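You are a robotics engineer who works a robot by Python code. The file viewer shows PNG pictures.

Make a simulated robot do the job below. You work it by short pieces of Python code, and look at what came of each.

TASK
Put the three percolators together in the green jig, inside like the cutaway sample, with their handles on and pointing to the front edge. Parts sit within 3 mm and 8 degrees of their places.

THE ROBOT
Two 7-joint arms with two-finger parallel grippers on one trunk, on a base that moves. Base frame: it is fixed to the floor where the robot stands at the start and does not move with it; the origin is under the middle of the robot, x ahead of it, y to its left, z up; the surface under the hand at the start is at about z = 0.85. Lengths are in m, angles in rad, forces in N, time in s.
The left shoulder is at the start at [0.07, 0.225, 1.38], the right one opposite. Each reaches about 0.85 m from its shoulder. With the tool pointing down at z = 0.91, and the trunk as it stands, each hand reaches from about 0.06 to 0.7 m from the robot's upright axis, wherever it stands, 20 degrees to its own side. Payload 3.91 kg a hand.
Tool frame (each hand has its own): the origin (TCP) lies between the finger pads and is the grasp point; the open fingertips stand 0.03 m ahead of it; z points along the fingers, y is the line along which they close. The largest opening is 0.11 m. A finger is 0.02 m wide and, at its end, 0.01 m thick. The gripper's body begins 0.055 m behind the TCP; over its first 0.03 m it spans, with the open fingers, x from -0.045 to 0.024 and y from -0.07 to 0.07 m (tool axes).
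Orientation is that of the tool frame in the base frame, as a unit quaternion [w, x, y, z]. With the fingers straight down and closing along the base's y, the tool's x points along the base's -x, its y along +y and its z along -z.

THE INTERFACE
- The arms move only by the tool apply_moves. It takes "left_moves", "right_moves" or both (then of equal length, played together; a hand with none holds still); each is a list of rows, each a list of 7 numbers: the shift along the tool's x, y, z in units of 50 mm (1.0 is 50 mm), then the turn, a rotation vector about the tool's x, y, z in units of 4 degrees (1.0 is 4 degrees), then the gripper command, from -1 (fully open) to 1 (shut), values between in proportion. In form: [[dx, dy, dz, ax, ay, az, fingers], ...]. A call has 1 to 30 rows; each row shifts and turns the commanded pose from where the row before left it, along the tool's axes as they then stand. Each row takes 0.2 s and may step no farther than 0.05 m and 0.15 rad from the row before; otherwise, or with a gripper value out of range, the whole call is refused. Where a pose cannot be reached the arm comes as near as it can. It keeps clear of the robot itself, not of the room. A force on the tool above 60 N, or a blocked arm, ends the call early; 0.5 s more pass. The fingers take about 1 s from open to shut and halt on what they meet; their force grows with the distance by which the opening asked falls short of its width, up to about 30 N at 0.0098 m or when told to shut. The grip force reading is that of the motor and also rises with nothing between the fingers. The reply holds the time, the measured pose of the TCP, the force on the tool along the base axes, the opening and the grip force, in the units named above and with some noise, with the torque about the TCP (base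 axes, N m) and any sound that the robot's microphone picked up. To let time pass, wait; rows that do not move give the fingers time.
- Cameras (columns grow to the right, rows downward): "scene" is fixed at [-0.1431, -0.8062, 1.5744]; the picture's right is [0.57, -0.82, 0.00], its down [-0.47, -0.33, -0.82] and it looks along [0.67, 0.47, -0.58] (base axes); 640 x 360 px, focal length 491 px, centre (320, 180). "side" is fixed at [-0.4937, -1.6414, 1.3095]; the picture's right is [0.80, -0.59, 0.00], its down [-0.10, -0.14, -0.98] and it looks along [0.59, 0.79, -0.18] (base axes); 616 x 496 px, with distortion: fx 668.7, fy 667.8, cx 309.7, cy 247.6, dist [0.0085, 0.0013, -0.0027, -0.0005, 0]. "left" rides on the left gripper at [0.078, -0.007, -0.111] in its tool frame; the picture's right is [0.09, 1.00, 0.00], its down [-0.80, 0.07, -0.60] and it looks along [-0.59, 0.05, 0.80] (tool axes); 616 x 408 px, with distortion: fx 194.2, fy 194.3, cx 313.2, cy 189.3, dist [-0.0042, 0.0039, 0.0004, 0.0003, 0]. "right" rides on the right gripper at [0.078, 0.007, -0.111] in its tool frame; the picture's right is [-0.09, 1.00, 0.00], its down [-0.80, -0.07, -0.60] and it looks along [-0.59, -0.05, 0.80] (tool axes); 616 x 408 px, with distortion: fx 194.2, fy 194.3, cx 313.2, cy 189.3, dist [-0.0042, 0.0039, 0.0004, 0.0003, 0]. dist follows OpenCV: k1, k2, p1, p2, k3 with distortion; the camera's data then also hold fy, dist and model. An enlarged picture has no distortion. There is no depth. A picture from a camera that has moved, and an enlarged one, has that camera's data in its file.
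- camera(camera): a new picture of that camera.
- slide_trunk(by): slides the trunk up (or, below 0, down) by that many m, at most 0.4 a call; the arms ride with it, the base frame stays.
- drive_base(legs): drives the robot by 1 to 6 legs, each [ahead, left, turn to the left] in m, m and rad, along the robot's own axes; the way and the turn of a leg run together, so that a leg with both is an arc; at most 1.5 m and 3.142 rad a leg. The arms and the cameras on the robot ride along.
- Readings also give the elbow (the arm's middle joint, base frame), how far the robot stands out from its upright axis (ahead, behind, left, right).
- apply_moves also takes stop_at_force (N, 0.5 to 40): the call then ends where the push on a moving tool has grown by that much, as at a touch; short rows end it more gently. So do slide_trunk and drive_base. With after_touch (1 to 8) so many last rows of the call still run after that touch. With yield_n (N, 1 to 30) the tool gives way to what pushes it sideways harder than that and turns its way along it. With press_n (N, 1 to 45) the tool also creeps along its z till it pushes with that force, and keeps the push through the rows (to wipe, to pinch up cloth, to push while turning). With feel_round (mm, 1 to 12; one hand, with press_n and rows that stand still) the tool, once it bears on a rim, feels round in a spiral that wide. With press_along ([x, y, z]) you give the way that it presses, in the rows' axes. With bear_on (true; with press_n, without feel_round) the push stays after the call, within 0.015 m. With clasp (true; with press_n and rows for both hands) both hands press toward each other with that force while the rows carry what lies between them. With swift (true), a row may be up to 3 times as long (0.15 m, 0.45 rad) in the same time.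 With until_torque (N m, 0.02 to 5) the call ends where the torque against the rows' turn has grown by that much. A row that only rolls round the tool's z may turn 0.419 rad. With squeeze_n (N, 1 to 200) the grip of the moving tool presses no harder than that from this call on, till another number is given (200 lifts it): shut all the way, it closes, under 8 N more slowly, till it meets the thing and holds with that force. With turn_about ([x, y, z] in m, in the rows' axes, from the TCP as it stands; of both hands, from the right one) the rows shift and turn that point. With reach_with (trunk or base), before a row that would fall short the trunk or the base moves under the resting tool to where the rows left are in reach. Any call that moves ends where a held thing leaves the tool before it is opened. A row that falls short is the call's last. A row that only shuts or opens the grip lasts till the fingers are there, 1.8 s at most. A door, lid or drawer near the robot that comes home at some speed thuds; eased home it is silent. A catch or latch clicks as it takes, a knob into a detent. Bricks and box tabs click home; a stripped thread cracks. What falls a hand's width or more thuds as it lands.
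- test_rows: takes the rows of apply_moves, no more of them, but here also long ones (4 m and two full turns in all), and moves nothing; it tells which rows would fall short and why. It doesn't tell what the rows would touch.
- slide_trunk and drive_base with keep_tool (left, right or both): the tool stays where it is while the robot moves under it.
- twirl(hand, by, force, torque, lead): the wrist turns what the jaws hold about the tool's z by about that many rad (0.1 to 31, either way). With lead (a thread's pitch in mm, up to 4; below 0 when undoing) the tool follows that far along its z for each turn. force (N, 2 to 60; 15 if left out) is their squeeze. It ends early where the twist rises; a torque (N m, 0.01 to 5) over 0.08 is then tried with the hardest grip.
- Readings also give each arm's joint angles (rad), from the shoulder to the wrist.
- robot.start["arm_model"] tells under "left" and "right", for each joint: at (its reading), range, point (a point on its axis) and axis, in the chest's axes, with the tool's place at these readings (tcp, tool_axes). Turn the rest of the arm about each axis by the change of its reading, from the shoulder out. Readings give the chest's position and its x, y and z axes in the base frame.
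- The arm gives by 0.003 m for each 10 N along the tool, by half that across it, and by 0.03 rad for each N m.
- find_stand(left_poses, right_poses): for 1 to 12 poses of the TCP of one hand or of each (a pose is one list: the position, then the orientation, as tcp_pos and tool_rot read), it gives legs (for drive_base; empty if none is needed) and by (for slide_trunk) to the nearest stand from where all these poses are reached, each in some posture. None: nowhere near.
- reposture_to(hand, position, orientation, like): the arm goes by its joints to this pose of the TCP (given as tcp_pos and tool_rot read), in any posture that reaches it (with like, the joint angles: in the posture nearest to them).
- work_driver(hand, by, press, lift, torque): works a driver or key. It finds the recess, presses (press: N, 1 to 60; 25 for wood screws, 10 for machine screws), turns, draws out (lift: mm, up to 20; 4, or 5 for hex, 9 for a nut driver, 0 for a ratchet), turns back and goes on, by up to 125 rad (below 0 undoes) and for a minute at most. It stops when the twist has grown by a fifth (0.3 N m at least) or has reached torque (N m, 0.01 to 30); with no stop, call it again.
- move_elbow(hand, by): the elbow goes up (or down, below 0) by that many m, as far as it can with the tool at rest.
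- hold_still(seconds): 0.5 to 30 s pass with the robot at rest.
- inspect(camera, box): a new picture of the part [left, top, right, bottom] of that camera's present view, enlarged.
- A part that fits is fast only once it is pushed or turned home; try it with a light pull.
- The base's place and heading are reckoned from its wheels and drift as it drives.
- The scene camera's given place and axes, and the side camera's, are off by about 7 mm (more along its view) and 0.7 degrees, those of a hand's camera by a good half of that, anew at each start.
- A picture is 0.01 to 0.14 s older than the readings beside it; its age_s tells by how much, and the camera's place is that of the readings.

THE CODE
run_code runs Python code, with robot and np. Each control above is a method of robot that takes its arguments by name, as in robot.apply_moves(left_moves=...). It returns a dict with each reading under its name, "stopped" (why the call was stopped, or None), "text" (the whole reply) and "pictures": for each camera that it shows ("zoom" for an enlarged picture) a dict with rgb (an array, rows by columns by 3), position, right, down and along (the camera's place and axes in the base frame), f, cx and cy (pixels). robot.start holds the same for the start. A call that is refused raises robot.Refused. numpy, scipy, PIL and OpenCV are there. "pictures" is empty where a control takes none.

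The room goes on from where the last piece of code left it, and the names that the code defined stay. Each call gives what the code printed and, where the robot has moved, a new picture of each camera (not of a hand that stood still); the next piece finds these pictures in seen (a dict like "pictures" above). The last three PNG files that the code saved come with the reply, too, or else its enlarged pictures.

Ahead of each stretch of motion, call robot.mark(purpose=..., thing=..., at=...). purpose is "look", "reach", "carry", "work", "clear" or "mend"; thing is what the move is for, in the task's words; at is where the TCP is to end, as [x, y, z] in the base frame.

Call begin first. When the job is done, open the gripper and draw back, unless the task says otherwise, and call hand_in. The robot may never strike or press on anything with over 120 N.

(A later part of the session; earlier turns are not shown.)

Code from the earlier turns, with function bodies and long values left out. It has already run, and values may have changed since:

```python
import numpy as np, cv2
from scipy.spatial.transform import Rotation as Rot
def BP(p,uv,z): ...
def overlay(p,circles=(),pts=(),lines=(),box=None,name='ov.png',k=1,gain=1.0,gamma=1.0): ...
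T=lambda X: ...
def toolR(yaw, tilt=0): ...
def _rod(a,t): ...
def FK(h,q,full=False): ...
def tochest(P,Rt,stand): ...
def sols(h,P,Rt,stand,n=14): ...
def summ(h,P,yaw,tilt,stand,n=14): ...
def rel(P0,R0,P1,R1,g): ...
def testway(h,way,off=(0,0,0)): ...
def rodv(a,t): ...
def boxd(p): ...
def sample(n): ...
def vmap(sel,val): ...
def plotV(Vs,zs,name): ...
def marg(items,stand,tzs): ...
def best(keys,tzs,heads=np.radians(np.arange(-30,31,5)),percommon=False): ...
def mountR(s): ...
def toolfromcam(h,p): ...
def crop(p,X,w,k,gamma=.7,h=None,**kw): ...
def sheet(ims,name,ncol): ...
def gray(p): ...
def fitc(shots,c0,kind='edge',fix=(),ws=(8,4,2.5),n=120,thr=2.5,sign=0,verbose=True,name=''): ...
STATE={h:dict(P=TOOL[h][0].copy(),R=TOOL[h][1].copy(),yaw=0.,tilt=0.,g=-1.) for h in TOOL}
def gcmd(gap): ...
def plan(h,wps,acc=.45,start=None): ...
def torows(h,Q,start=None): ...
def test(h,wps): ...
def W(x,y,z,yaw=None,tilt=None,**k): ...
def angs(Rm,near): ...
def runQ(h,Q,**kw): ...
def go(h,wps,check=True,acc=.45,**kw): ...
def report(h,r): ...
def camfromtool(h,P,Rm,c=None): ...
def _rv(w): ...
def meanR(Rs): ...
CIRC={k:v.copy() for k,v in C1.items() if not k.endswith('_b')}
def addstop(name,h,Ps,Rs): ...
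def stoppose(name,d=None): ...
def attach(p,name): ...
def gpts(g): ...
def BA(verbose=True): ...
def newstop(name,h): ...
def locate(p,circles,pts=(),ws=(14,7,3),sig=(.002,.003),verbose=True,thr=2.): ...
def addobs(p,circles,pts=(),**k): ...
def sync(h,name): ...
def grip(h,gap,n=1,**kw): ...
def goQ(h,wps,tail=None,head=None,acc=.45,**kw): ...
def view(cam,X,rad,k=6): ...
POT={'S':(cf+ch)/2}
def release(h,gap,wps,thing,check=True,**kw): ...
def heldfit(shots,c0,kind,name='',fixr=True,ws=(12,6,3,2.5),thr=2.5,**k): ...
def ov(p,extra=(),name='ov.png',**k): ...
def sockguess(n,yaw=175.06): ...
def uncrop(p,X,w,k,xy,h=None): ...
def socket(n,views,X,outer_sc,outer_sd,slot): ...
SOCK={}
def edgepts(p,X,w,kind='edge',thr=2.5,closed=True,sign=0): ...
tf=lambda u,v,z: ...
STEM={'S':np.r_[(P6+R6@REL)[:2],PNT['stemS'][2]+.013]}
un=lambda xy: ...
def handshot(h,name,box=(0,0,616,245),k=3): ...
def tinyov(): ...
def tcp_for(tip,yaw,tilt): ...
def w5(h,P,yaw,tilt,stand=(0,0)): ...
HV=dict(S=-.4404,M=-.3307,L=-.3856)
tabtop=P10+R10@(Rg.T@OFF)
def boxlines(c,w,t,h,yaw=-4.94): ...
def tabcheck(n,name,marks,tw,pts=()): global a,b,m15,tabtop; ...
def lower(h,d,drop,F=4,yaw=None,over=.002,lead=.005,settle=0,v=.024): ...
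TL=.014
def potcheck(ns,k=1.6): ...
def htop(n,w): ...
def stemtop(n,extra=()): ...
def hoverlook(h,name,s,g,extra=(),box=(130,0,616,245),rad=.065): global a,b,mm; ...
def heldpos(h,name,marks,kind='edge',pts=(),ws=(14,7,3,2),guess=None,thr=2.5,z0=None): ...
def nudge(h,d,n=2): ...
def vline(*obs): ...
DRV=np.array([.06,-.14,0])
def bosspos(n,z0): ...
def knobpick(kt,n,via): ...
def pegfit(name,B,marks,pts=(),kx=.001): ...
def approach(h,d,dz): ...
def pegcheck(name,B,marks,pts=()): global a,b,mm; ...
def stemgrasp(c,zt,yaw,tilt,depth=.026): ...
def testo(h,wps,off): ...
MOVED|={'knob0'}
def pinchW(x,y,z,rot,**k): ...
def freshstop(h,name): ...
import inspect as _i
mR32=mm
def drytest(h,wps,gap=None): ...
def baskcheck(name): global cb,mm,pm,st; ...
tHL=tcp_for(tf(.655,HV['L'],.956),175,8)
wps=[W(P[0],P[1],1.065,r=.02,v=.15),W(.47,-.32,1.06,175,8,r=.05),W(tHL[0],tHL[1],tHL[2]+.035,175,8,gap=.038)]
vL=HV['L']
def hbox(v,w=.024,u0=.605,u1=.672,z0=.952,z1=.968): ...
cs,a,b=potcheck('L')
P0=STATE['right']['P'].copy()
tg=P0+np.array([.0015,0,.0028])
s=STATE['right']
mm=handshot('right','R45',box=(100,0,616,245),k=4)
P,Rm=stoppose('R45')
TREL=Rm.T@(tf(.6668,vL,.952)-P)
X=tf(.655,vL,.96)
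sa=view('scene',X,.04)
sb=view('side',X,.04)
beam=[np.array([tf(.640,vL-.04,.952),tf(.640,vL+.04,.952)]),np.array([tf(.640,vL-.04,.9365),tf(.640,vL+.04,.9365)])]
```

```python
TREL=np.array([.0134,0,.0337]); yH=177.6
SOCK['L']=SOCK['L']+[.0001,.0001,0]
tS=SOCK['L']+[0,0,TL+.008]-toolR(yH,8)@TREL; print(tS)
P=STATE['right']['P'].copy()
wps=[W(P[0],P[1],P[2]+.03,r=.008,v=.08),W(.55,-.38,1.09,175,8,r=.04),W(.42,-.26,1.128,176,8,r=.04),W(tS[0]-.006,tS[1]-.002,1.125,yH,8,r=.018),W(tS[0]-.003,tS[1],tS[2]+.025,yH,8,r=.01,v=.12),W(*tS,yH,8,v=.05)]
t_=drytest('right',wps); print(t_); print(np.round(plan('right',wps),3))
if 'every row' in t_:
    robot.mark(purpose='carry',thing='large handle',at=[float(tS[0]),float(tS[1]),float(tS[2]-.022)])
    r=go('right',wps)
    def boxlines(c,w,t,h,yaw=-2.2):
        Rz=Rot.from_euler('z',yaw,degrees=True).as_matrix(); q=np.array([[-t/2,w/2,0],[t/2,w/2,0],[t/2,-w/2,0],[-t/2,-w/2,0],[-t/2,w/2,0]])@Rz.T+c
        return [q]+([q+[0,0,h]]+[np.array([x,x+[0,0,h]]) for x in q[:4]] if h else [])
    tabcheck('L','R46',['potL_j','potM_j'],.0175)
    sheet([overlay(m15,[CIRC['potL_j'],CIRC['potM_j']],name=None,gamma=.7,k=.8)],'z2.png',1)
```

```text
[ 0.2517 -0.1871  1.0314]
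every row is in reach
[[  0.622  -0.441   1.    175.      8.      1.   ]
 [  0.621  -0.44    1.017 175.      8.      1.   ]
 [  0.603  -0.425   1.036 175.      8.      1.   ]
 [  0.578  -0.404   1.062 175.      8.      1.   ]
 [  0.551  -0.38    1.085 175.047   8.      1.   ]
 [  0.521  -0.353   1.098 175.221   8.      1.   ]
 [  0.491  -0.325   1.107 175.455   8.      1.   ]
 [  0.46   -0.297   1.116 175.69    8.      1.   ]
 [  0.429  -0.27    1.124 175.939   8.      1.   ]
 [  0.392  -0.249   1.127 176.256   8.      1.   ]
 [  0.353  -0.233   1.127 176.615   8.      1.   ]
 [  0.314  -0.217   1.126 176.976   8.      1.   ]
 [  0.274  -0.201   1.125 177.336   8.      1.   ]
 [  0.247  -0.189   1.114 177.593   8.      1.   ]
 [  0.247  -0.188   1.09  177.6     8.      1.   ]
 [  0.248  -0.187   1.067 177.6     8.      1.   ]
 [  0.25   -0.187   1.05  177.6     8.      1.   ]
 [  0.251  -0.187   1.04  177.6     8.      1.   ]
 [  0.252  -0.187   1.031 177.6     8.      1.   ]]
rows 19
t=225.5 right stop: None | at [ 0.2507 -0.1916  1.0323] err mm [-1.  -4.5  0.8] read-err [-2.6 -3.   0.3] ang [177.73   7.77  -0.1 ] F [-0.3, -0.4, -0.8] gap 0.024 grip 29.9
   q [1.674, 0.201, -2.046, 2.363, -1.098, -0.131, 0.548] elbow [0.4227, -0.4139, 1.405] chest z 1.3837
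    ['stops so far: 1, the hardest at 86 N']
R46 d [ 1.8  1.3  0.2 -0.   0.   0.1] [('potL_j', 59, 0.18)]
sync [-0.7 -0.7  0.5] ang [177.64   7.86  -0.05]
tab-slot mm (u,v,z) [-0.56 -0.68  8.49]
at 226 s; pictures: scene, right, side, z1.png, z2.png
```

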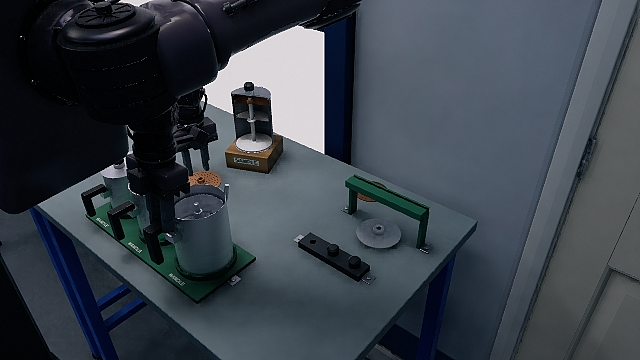

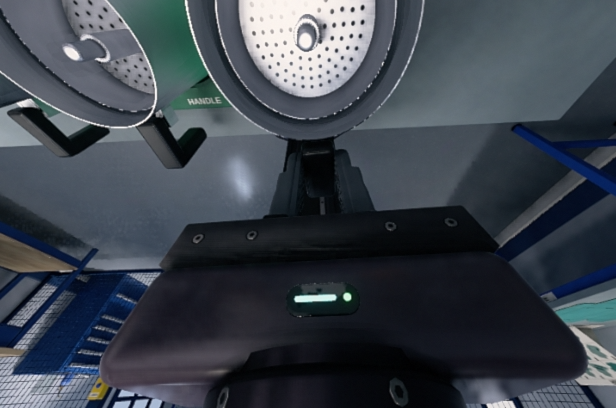

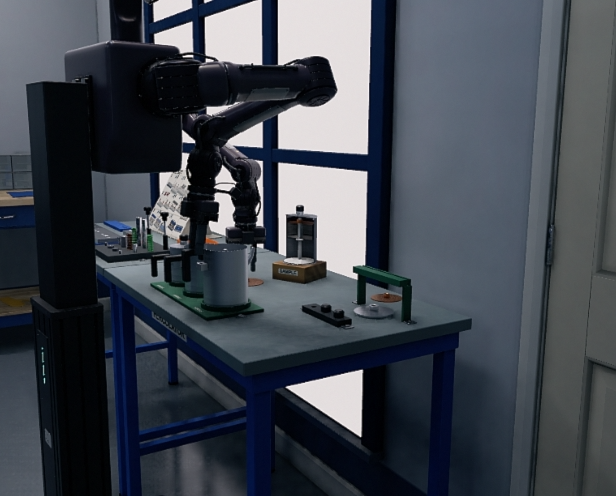

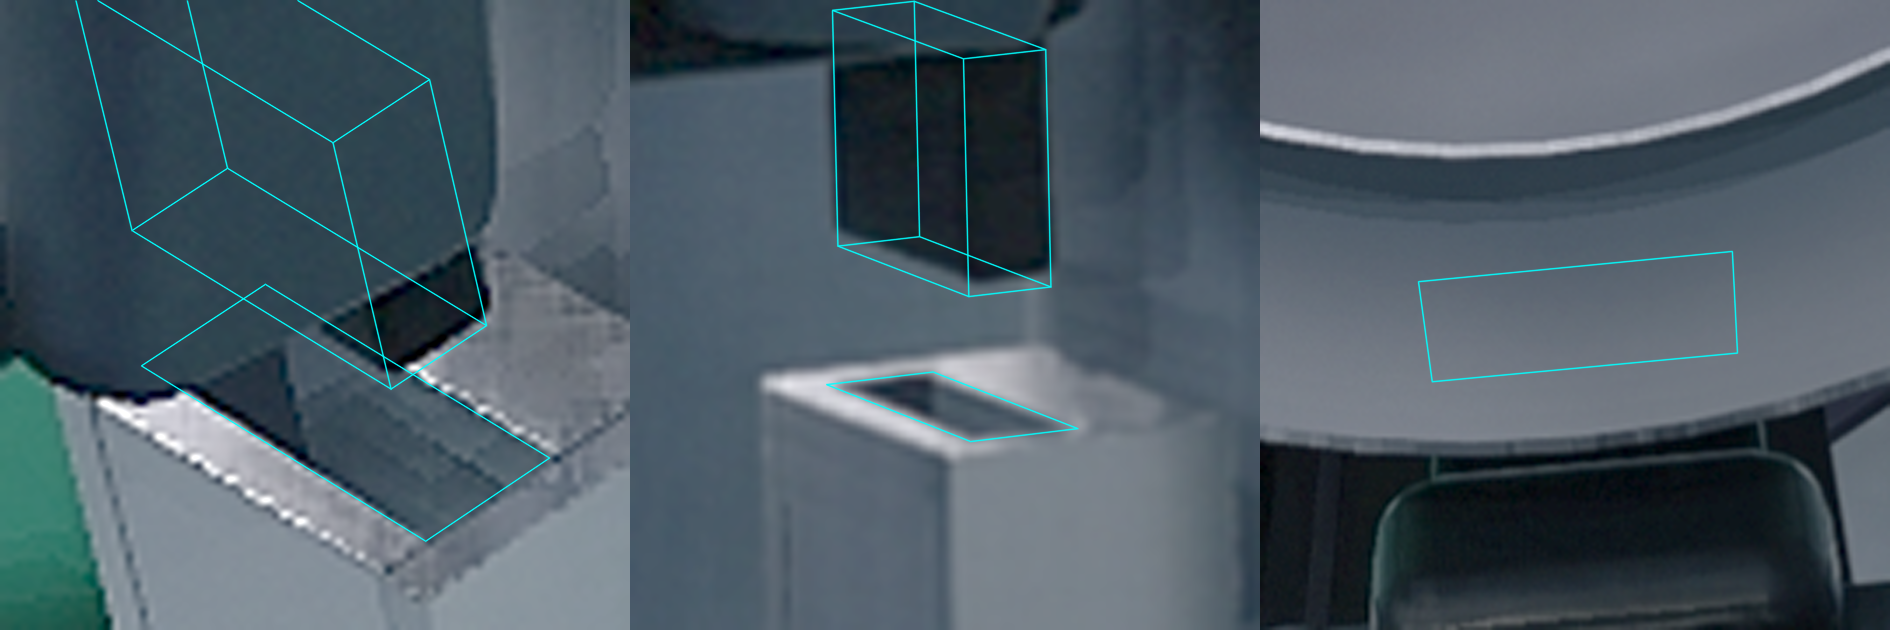

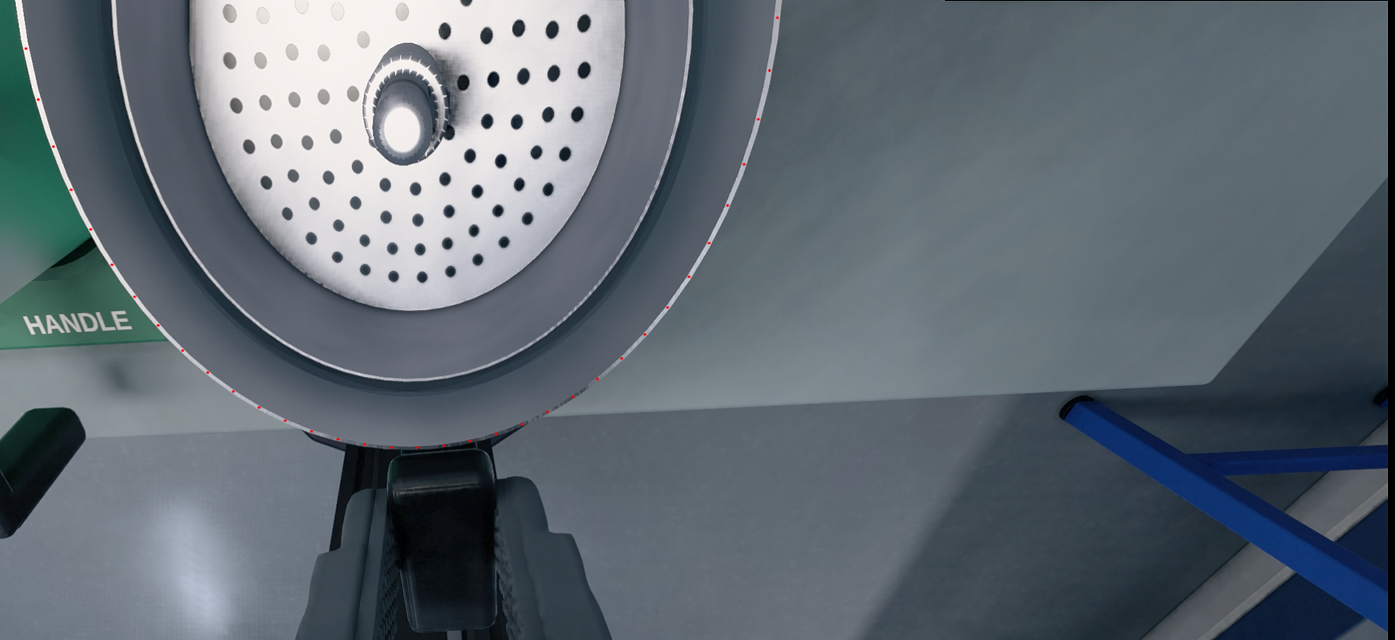

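```python
d=(SOCK['L']-tabtop)[:2]*.9
r=lower('right',d,tabtop[2]-SOCK['L'][2],F=5,lead=.001,settle=1,over=.003)
tabcheck('L','R47',['potL_j','potM_j'],.0175)
```

```text
shift mm [0.6 0.6 0. ] drop 22.5 rows 8
t=227.9 right stop: stopped in row 8 (right hand): the force on the tool changed by as much as was asked; the commanded pose now lies on the row's line, as far along as the tool got | at [ 0.2507 -0.1896  1.0102] err mm [-0.8 -2.5  3.8] read-err [ 0.  -2.7  1.8] ang [177.66   8.09  -0.11] F [-0.2, 0.0, 3.2] gap 0.024 grip 29.9
   q [1.621, 0.192, -2.1, 2.309, -1.068, -0.183, 0.492] elbow [0.4286, -0.4115, 1.3911] chest z 1.3837
    ['heard: snap', 'stops so far: 1, the hardest at 86 N', "stopped in row 8 (right hand): the force on the tool changed by as much as was asked; the commanded pose now lies on the row's line, as far along as the tool got"]
R47 d [ 1.2  0.7  0.3  0.  -0.   0.1] [('potL_j', 40, 0.18)]
sync [ 1.   2.3 -1. ] ang [177.62   8.04  -0.13]
tab-slot mm (u,v,z) [ -0.01  -0.13 -14.21]
at 228 s; pictures: scene, right, side, z1.png
```

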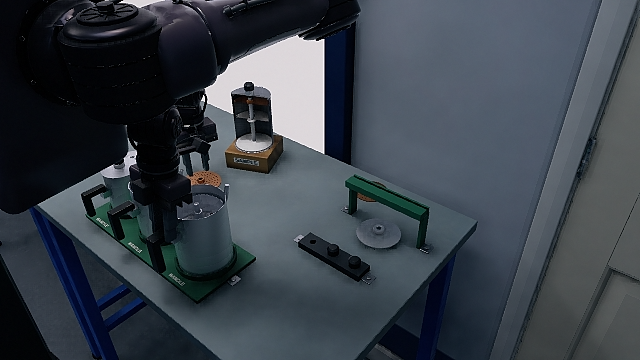

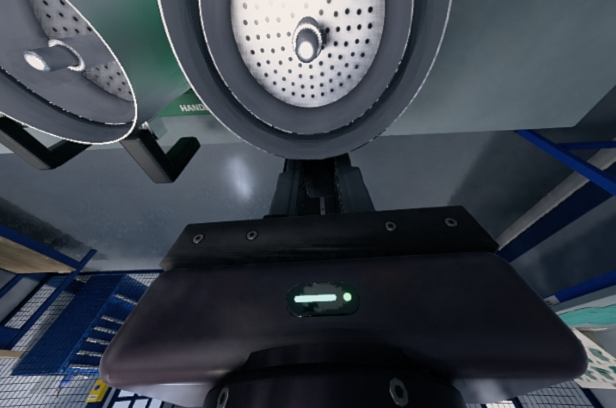

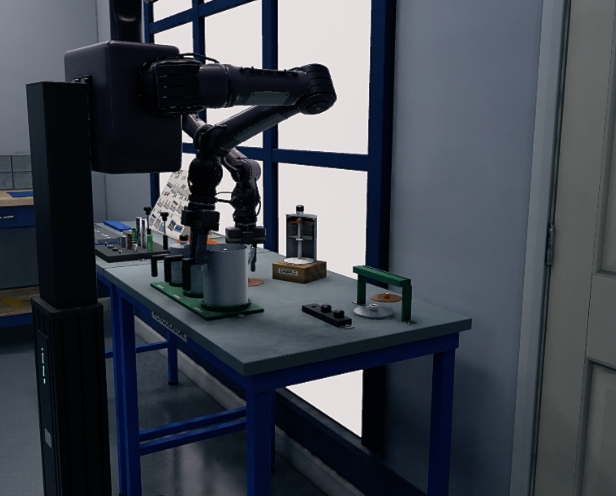

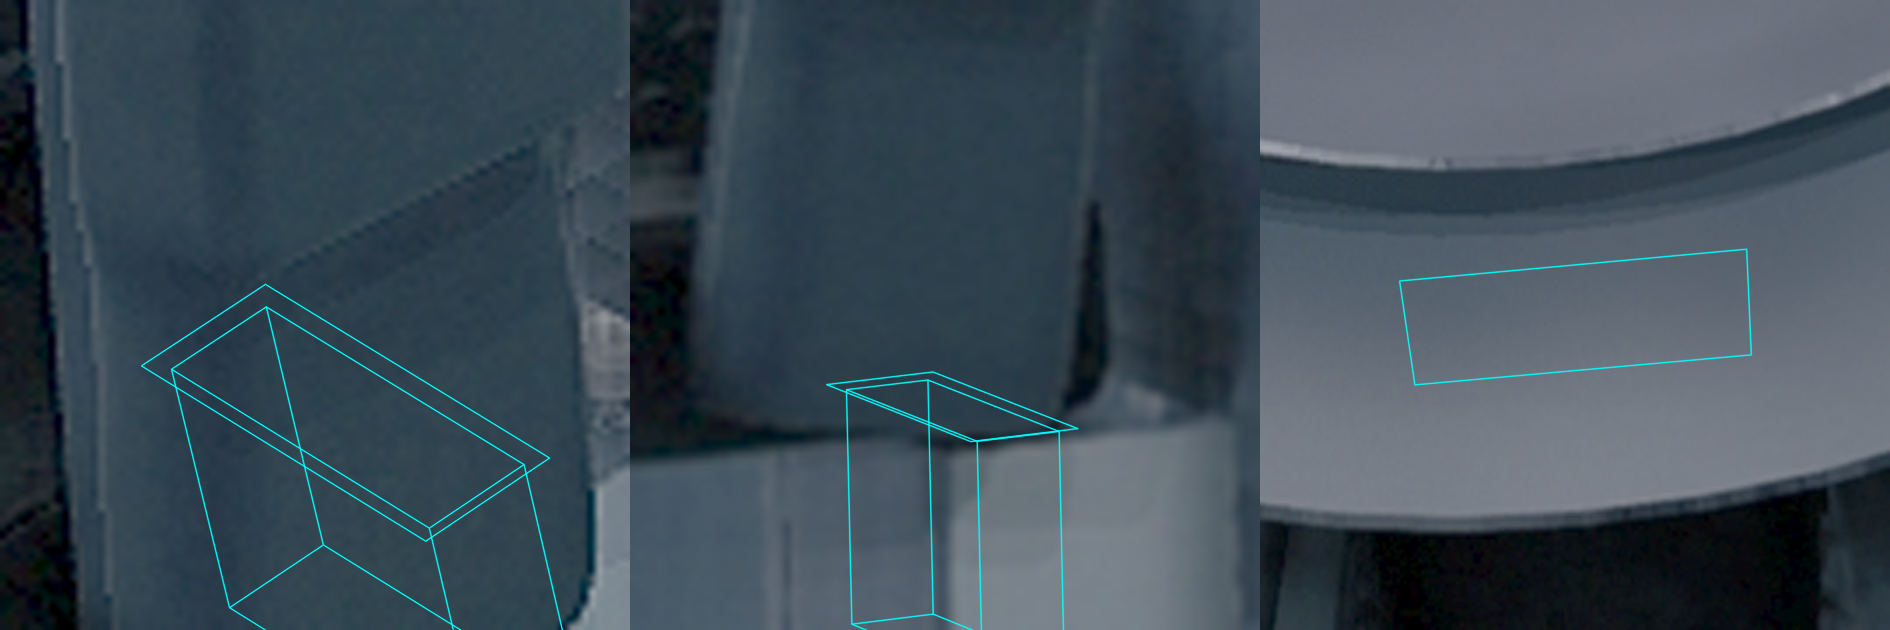

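```python
cSM=CIRC['spreadM']; print(cSM,T(cSM[:3]))
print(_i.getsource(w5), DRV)
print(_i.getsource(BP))
def bossgrasp(c,yaw,tilt,clear=.0035,lowoff=.006):
    # low fingertip corner 'clear' over the plate top c[2], 'lowoff' from the boss axis
    Rm=toolR(yaw,tilt); lean=np.array([np.cos(np.radians(yaw)),np.sin(np.radians(yaw)),0])*(1 if tilt<0 else -1)
    corner=np.r_[c[:2],c[2]+clear]+lean*lowoff
    return corner-Rm@np.array([-.01 if tilt<0 else .01,0,.03])
for yaw in (165,170,175,180):
    for tilt in (-12,-14,-16,-20):
        t=bossgrasp(cSM,yaw,tilt); Rm=toolR(yaw,tilt)
        pts=np.array([[-.045,y,z] for y in(-.02,.02) for z in(-.055,-.085)]+[[-.026,y,z] for y in(-.078,.078) for z in(-.055,-.085)])
        X=np.array([T(t+Rm@p) for p in pts])
        print(yaw,tilt,np.round(t,4),'w5 %.3f'%np.ravel(w5('right',t,yaw,tilt,DRV))[0],'bulge u %.3f'%X[:4,0].min(),'body u %.3f'%X[4:,0].min())
# rack ends from the earlier hand picture
sheet([overlay(mR32,[cSM],name=None,gamma=.7,k=.9,lines=[np.array([tf(.640,v,.952),tf(.675,v,.952)]) for v in (-.29,-.30,-.31)]+[np.array([tf(.675,-.29,.952),tf(.675,-.48,.952)])])],'z1.png',1)
```

```text
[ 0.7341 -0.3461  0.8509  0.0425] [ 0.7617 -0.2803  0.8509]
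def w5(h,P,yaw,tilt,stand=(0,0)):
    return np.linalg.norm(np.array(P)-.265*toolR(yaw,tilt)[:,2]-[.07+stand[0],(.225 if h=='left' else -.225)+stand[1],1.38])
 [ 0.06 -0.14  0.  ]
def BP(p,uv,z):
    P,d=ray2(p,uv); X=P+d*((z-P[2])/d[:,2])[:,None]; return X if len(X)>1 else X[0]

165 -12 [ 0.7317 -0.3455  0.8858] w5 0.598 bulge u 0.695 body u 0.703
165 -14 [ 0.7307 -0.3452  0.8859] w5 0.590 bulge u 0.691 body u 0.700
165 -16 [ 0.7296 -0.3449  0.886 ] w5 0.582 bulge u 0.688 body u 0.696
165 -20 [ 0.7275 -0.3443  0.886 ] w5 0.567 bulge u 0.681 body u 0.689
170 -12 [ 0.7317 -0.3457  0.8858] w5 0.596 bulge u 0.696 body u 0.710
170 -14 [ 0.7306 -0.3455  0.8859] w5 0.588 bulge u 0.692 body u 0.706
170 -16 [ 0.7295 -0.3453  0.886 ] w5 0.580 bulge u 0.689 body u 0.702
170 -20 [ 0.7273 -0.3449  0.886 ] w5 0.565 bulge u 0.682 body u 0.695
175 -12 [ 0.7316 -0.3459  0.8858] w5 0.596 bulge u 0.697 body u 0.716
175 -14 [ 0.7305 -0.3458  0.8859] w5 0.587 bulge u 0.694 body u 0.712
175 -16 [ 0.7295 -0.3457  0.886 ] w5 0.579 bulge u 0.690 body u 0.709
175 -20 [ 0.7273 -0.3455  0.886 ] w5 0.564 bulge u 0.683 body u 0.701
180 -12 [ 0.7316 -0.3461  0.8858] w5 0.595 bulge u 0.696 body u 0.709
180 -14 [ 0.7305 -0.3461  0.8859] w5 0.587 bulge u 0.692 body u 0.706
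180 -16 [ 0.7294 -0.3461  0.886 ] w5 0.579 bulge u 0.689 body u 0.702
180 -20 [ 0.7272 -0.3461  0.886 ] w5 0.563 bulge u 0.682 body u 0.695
at 228 s; pictures: z1.png
```

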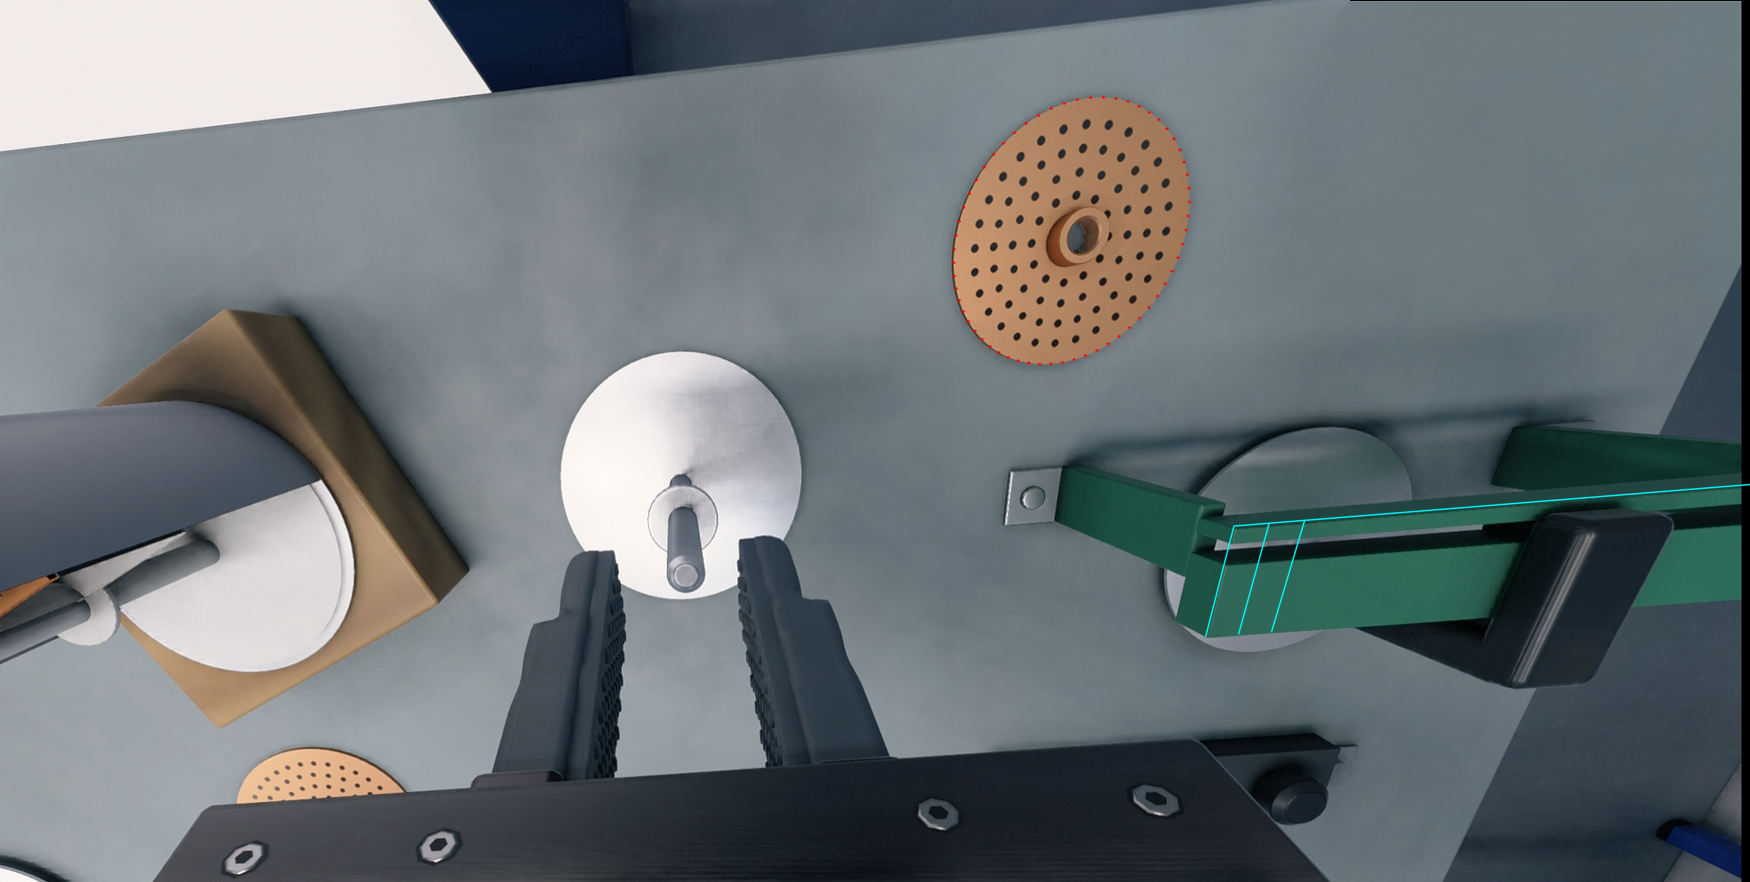

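```python
tSM=bossgrasp(cSM,170,-20,clear=.001,lowoff=.006); print(tSM)
P=STATE['right']['P'].copy()
wps=[W(P[0],P[1],1.062,r=.015,v=.15),W(.45,-.25,1.075,174,-5,r=.05),W(tSM[0],tSM[1],1.025,170,-20,r=.035),W(tSM[0],tSM[1],tSM[2]+.04,170,-20,gap=.032,v=.15)]
t_=drytest('right',wps+[W(*tSM)],.038); print(t_); s0=dict(STATE['right']); print(np.round(plan('right',wps),3))
if 'every row' in t_:
    r=release('right',.038,wps,'large handle')
    mm=handshot('right','R48',box=(100,0,616,245),k=4)
    locate(mm,['spreadM'],ws=(10,5,2.5,2),thr=1.5)
    sheet([overlay(mm,[cSM],name=None,gamma=.7,k=.8)],'z1.png',1)
    cs,a,b=potcheck('ML')
```

```text
[ 0.7273 -0.3449  0.8835]
every row is in reach
[[  0.252  -0.187   1.023 177.6     8.      1.   ]
 [  0.252  -0.187   1.051 177.595   7.981   1.   ]
 [  0.283  -0.197   1.064 177.038   5.97    1.   ]
 [  0.323  -0.21    1.067 176.307   3.332   1.   ]
 [  0.363  -0.223   1.069 175.577   0.694   1.   ]
 [  0.403  -0.235   1.072 174.846  -1.944   1.   ]
 [  0.444  -0.248   1.072 174.149  -4.48    1.   ]
 [  0.484  -0.262   1.069 173.519  -6.804   1.   ]
 [  0.523  -0.275   1.062 172.947  -8.95    1.   ]
 [  0.562  -0.288   1.055 172.378 -11.083   1.   ]
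 [  0.602  -0.302   1.048 171.809 -13.216   1.   ]
 [  0.641  -0.315   1.041 171.24  -15.349   1.   ]
 [  0.681  -0.329   1.033 170.671 -17.482   1.   ]
 [  0.716  -0.341   1.021 170.156 -19.413   0.964]
 [  0.727  -0.345   0.991 170.    -19.999   0.806]
 [  0.727  -0.345   0.962 170.    -20.      0.641]
 [  0.727  -0.345   0.936 170.    -20.      0.488]
 [  0.727  -0.345   0.924 170.    -20.      0.418]]
rows 19
t=233.4 right stop: None | at [ 0.7294 -0.3461  0.9243] err mm [ 2.1 -1.1  0.8] read-err [ 2.4 -0.6  1.6] ang [170.34 -20.18  -0.12] F [0.1, -0.4, -0.3] gap 0.0322 grip 0.0
   q [1.393, 0.278, -2.159, 0.845, -0.735, -0.01, -0.667] elbow [0.4153, -0.4364, 1.3276] chest z 1.3896
    ['stops so far: 1, the hardest at 86 N']
R48 d [-0.1  0.3  0.3 -0.  -0.   0. ] [('spreadM', 98, 0.07)]
potM [ 0.3388 -0.0452  0.9887  0.0475] D=95.1 scene 120/120 0.16|side 69/77 0.59
   moved mm [-0.1  0.1 -0. ] off ring [-0.2  0.7]
potL [ 0.3271 -0.1902  1.0086  0.0555] D=111.0 scene 119/120 0.23|side 90/106 0.60
   moved mm [ 0.1 -0.1  0.1] off ring [ 0.7 -0.1]
at 233 s; pictures: scene, right, side, z1.png
```

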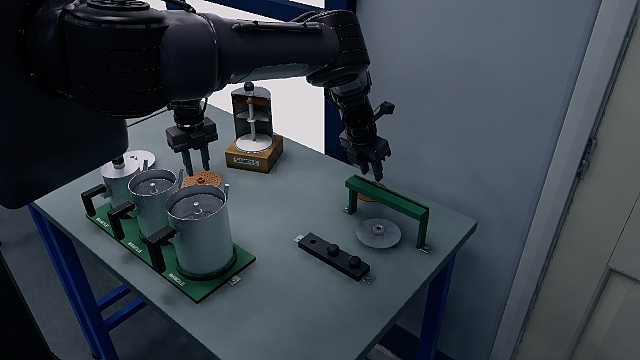

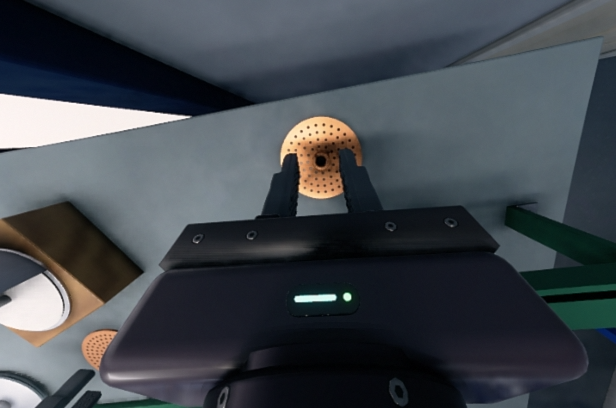

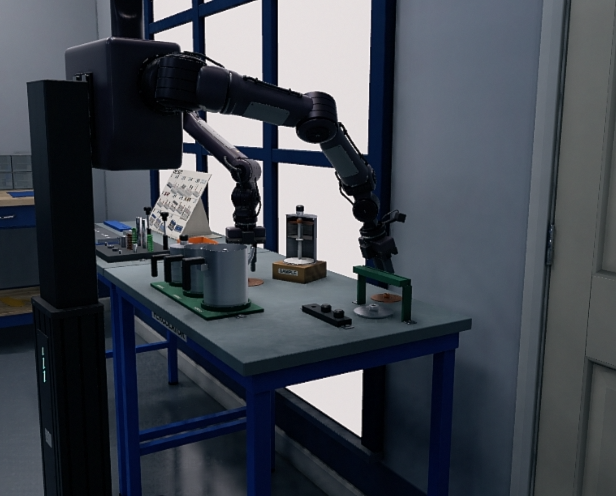

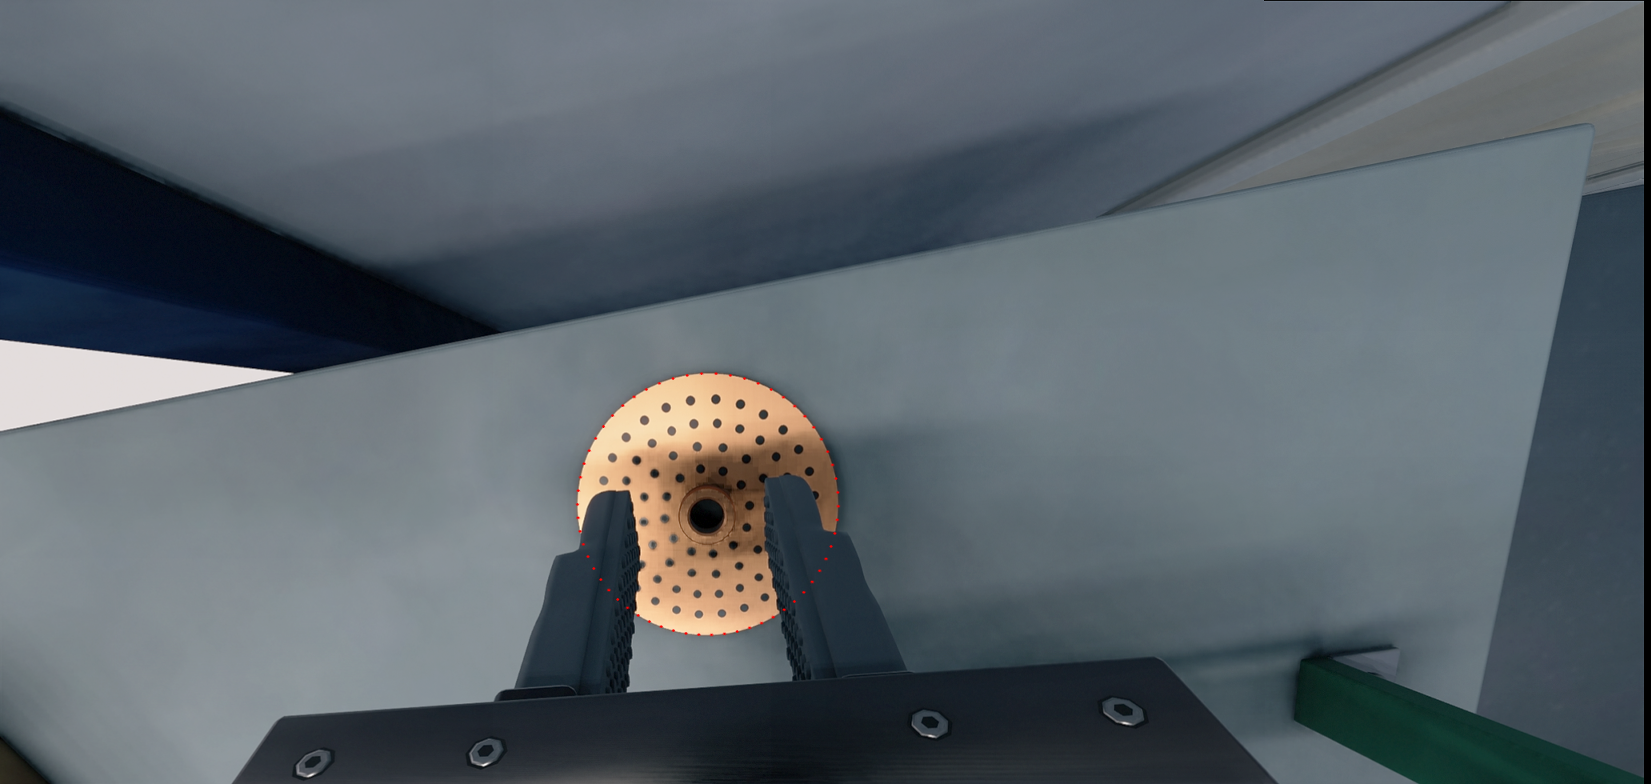

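```python
def gripdown(h,tgt,F=4,v=.024):
    s=STATE[h]; P0=s['P'].copy(); tgt=np.array(tgt,float); n=int(np.ceil(np.linalg.norm(tgt-P0)/(v*.2)))
    Q=[]
    for i in range(n):
        f=(i+1)/n; fx=min(1,f*2); Q.append(np.r_[P0[:2]+(tgt-P0)[:2]*fx,P0[2]+(tgt[2]-P0[2])*f,s['yaw'],s['tilt'],s['g']])
    r=runQ(h,np.array(Q),stop_at_force=F)
    return r
def shut(h,up=0):
    s=STATE[h]; Q=[np.r_[s['P']+[0,0,up],s['yaw'],s['tilt'],s['g']]] if up else []
    return runQ(h,np.array(Q+[np.r_[s['P']+[0,0,up],s['yaw'],s['tilt'],1.]]))
cS=CIRC['spreadL']
mm=handshot('left','L17',box=(60,0,560,245),k=4); locate(mm,['spreadL'],ws=(10,5,3,2),thr=1.5); sync('left','L17')
tg=np.r_[cS[:2],.8828]
robot.mark(purpose='reach',thing='large spreader plate',at=[float(x) for x in tg])
r=gripdown('left',tg)
if not r['stopped'] or STATE['left']['P'][2]<.886:
    r=shut('left',up=.0007 if r['stopped'] else 0)
mm=handshot('left','L18',box=(60,0,560,245),k=4)
P,Rm=stoppose('L18'); print(P)
cb,_=fitc([mm],cS,'edge',fix=(3,),ws=(10,5,3,2),name='spread',thr=2)
PREL=Rm.T@(cb[:3]-P); print(PREL)
X=np.r_[cS[:2],.856]; sa=view('scene',X,.03)
sheet([crop(mm,cb[:3],330,1,circles=[cb]),crop(sa,X,70,4.5,gamma=.6)],'z1.png',2)
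```

```text
L17 d [-0.   1.4  0.2 -0.1  0.2  0. ] [('spreadL', 107, 0.09)]
sync [-1.2  2.2 -4. ] ang [250.17  -0.02  -0.3 ]
t=235.3 left stop: None | at [0.5228 0.0281 0.8836] err mm [ 0.7 -2.5  0.8] read-err [ 1.5 -1.6  0.1] ang [250.21  -0.09  -0.5 ] F [0.1, 1.1, 1.8] gap 0.0321 grip 0.1
   q [1.367, 0.508, -2.128, 1.435, -0.902, -0.094, 0.6] elbow [0.3895, 0.2134, 1.3301] chest z 1.3937
    ['stops so far: 1, the hardest at 86 N']
t=236.0 left stop: None | at [0.5243 0.0267 0.882 ] err mm [ 2.2 -4.  -0.8] read-err [ 1.8 -2.1  0.1] ang [250.16  -0.02  -0.57] F [1.0, 0.0, 0.0] gap 0.017 grip 29.8
   q [1.367, 0.506, -2.128, 1.431, -0.904, -0.093, 0.6] elbow [0.3927, 0.2114, 1.3294] chest z 1.3937
    ['stops so far: 1, the hardest at 86 N']
[0.5234 0.0294 0.8822]
spread [0.5232 0.0292 0.8501 0.0504] D=100.7 left 100/101 0.17
[-0.0003  0.0001  0.032 ]
at 236 s; pictures: scene, left, side, z1.png
```

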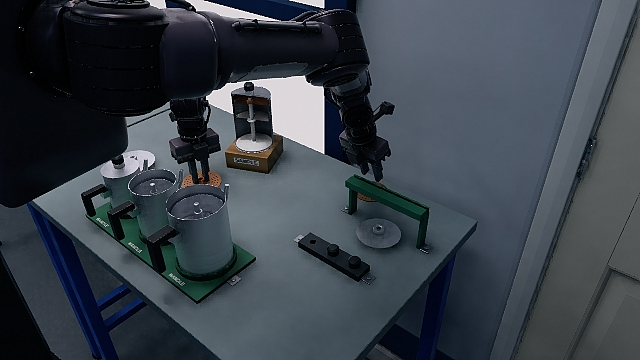

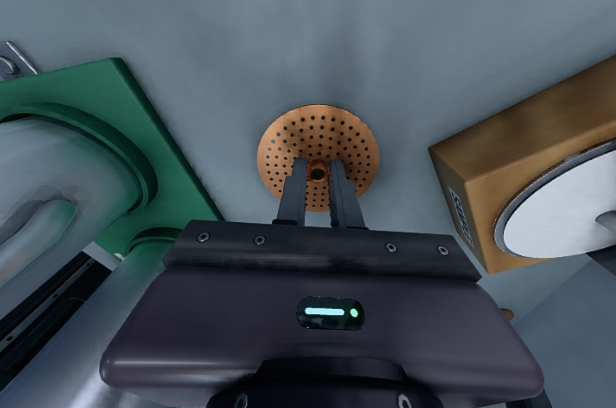

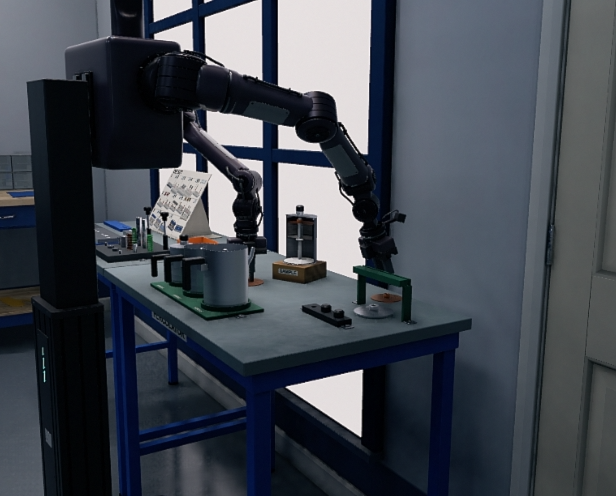

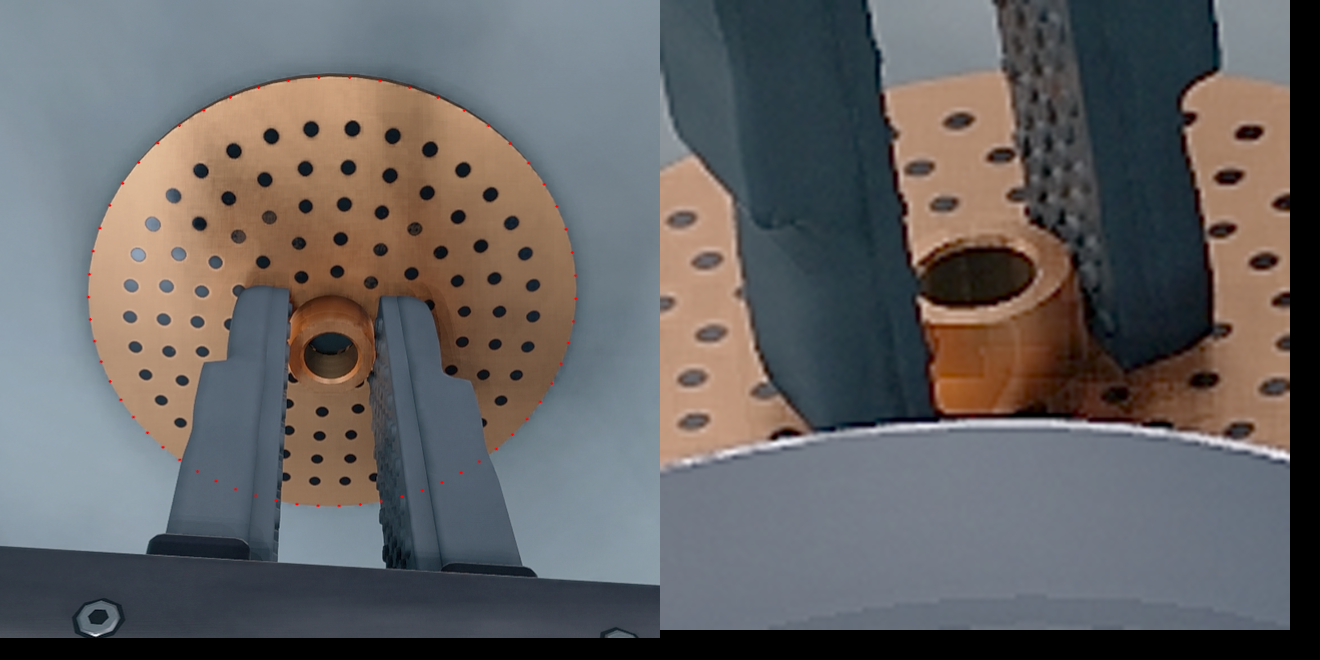

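```python
MOVED.add('spreadL')
# stem top of the large set, from the hand picture taken when the handle went on
st,_=fitc([m15],np.r_[STEM['L'],.0031],'edge',fix=(2,),ws=(10,5,2.5),n=48,name='stemtop',thr=3)
cbL,_=fitc([m15],CIRC['baskL_j'],'ridge',fix=(2,3),ws=(6,3,2),name='bask',thr=1.5)
print((st[:2]-POT['L'][:2])*1e3,(cbL[:2]-POT['L'][:2])*1e3)
c,a2=stemtop('L')
sLt=(st[:2]+c[:2])/2; print(sLt)
off=toolR(220,0)@PREL; tH=np.r_[sLt-off[:2],1.019-off[2]]
P=STATE['left']['P']
wps=[W(P[0],P[1],.93,r=.02,v=.15),W(.505,.005,1.055,243,0,r=.04),W(tH[0]+.015,tH[1]+.018,1.068,222,0,r=.015),W(*tH,220,0,v=.06)]
t_=drytest('left',wps+[W(tH[0],tH[1],1.02)]); print(t_); print(np.round(plan('left',wps),3))
if 'every row' in t_:
    robot.mark(purpose='carry',thing='large spreader plate',at=[float(tH[0]),float(tH[1]),1.022])
    r=go('left',wps)
    g=np.r_[sLt,1.019,.0504]
    hoverlook('left','L19',sLt,g,box=(60,0,560,245),rad=.07)
```

```text
stemtop [ 0.3267 -0.1898  1.0035  0.003 ] D=6.0 right 48/48 0.36
bask [ 0.3271 -0.1902  0.9868  0.0501] D=100.2 right 65/68 0.51
[-0.3067  0.3042] [ 0.1465 -0.0906]
stem L [ 0.3269 -0.1899  1.0023  0.0048] D=9.6 scene 44/44 0.55
   off pot [-0.   0.2]
[ 0.3268 -0.1899]
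every row is in reach
[[  0.522   0.031   0.897 250.      0.      1.   ]
 [  0.522   0.03    0.926 249.824   0.      1.   ]
 [  0.517   0.023   0.965 248.041   0.      1.   ]
 [  0.512   0.015   1.006 245.734   0.      1.   ]
 [  0.501   0.001   1.044 242.906   0.      1.   ]
 [  0.475  -0.028   1.057 239.084   0.      1.   ]
 [  0.446  -0.059   1.06  235.381   0.      1.   ]
 [  0.417  -0.09    1.062 231.678   0.      1.   ]
 [  0.388  -0.121   1.064 227.976   0.      1.   ]
 [  0.36   -0.152   1.067 224.322   0.      1.   ]
 [  0.34   -0.174   1.064 221.748   0.      1.   ]
 [  0.332  -0.184   1.057 220.677   0.      1.   ]
 [  0.327  -0.19    1.051 220.      0.      1.   ]]
rows 13
t=239.7 left stop: None | at [ 0.3287 -0.1942  1.0523] err mm [ 1.7 -4.5  1.3] read-err [ 2.  -1.8  1.4] ang [220.02   0.24  -0.72] F [0.0, 0.9, -0.8] gap 0.017 grip 29.8
   q [1.724, -0.026, -1.92, 2.032, -1.189, -0.009, 1.157] elbow [0.4271, 0.0524, 1.4238] chest z 1.3861
    ['stops so far: 1, the hardest at 86 N']
at 240 s; pictures: scene, left, side, ov.png, z1.png
```

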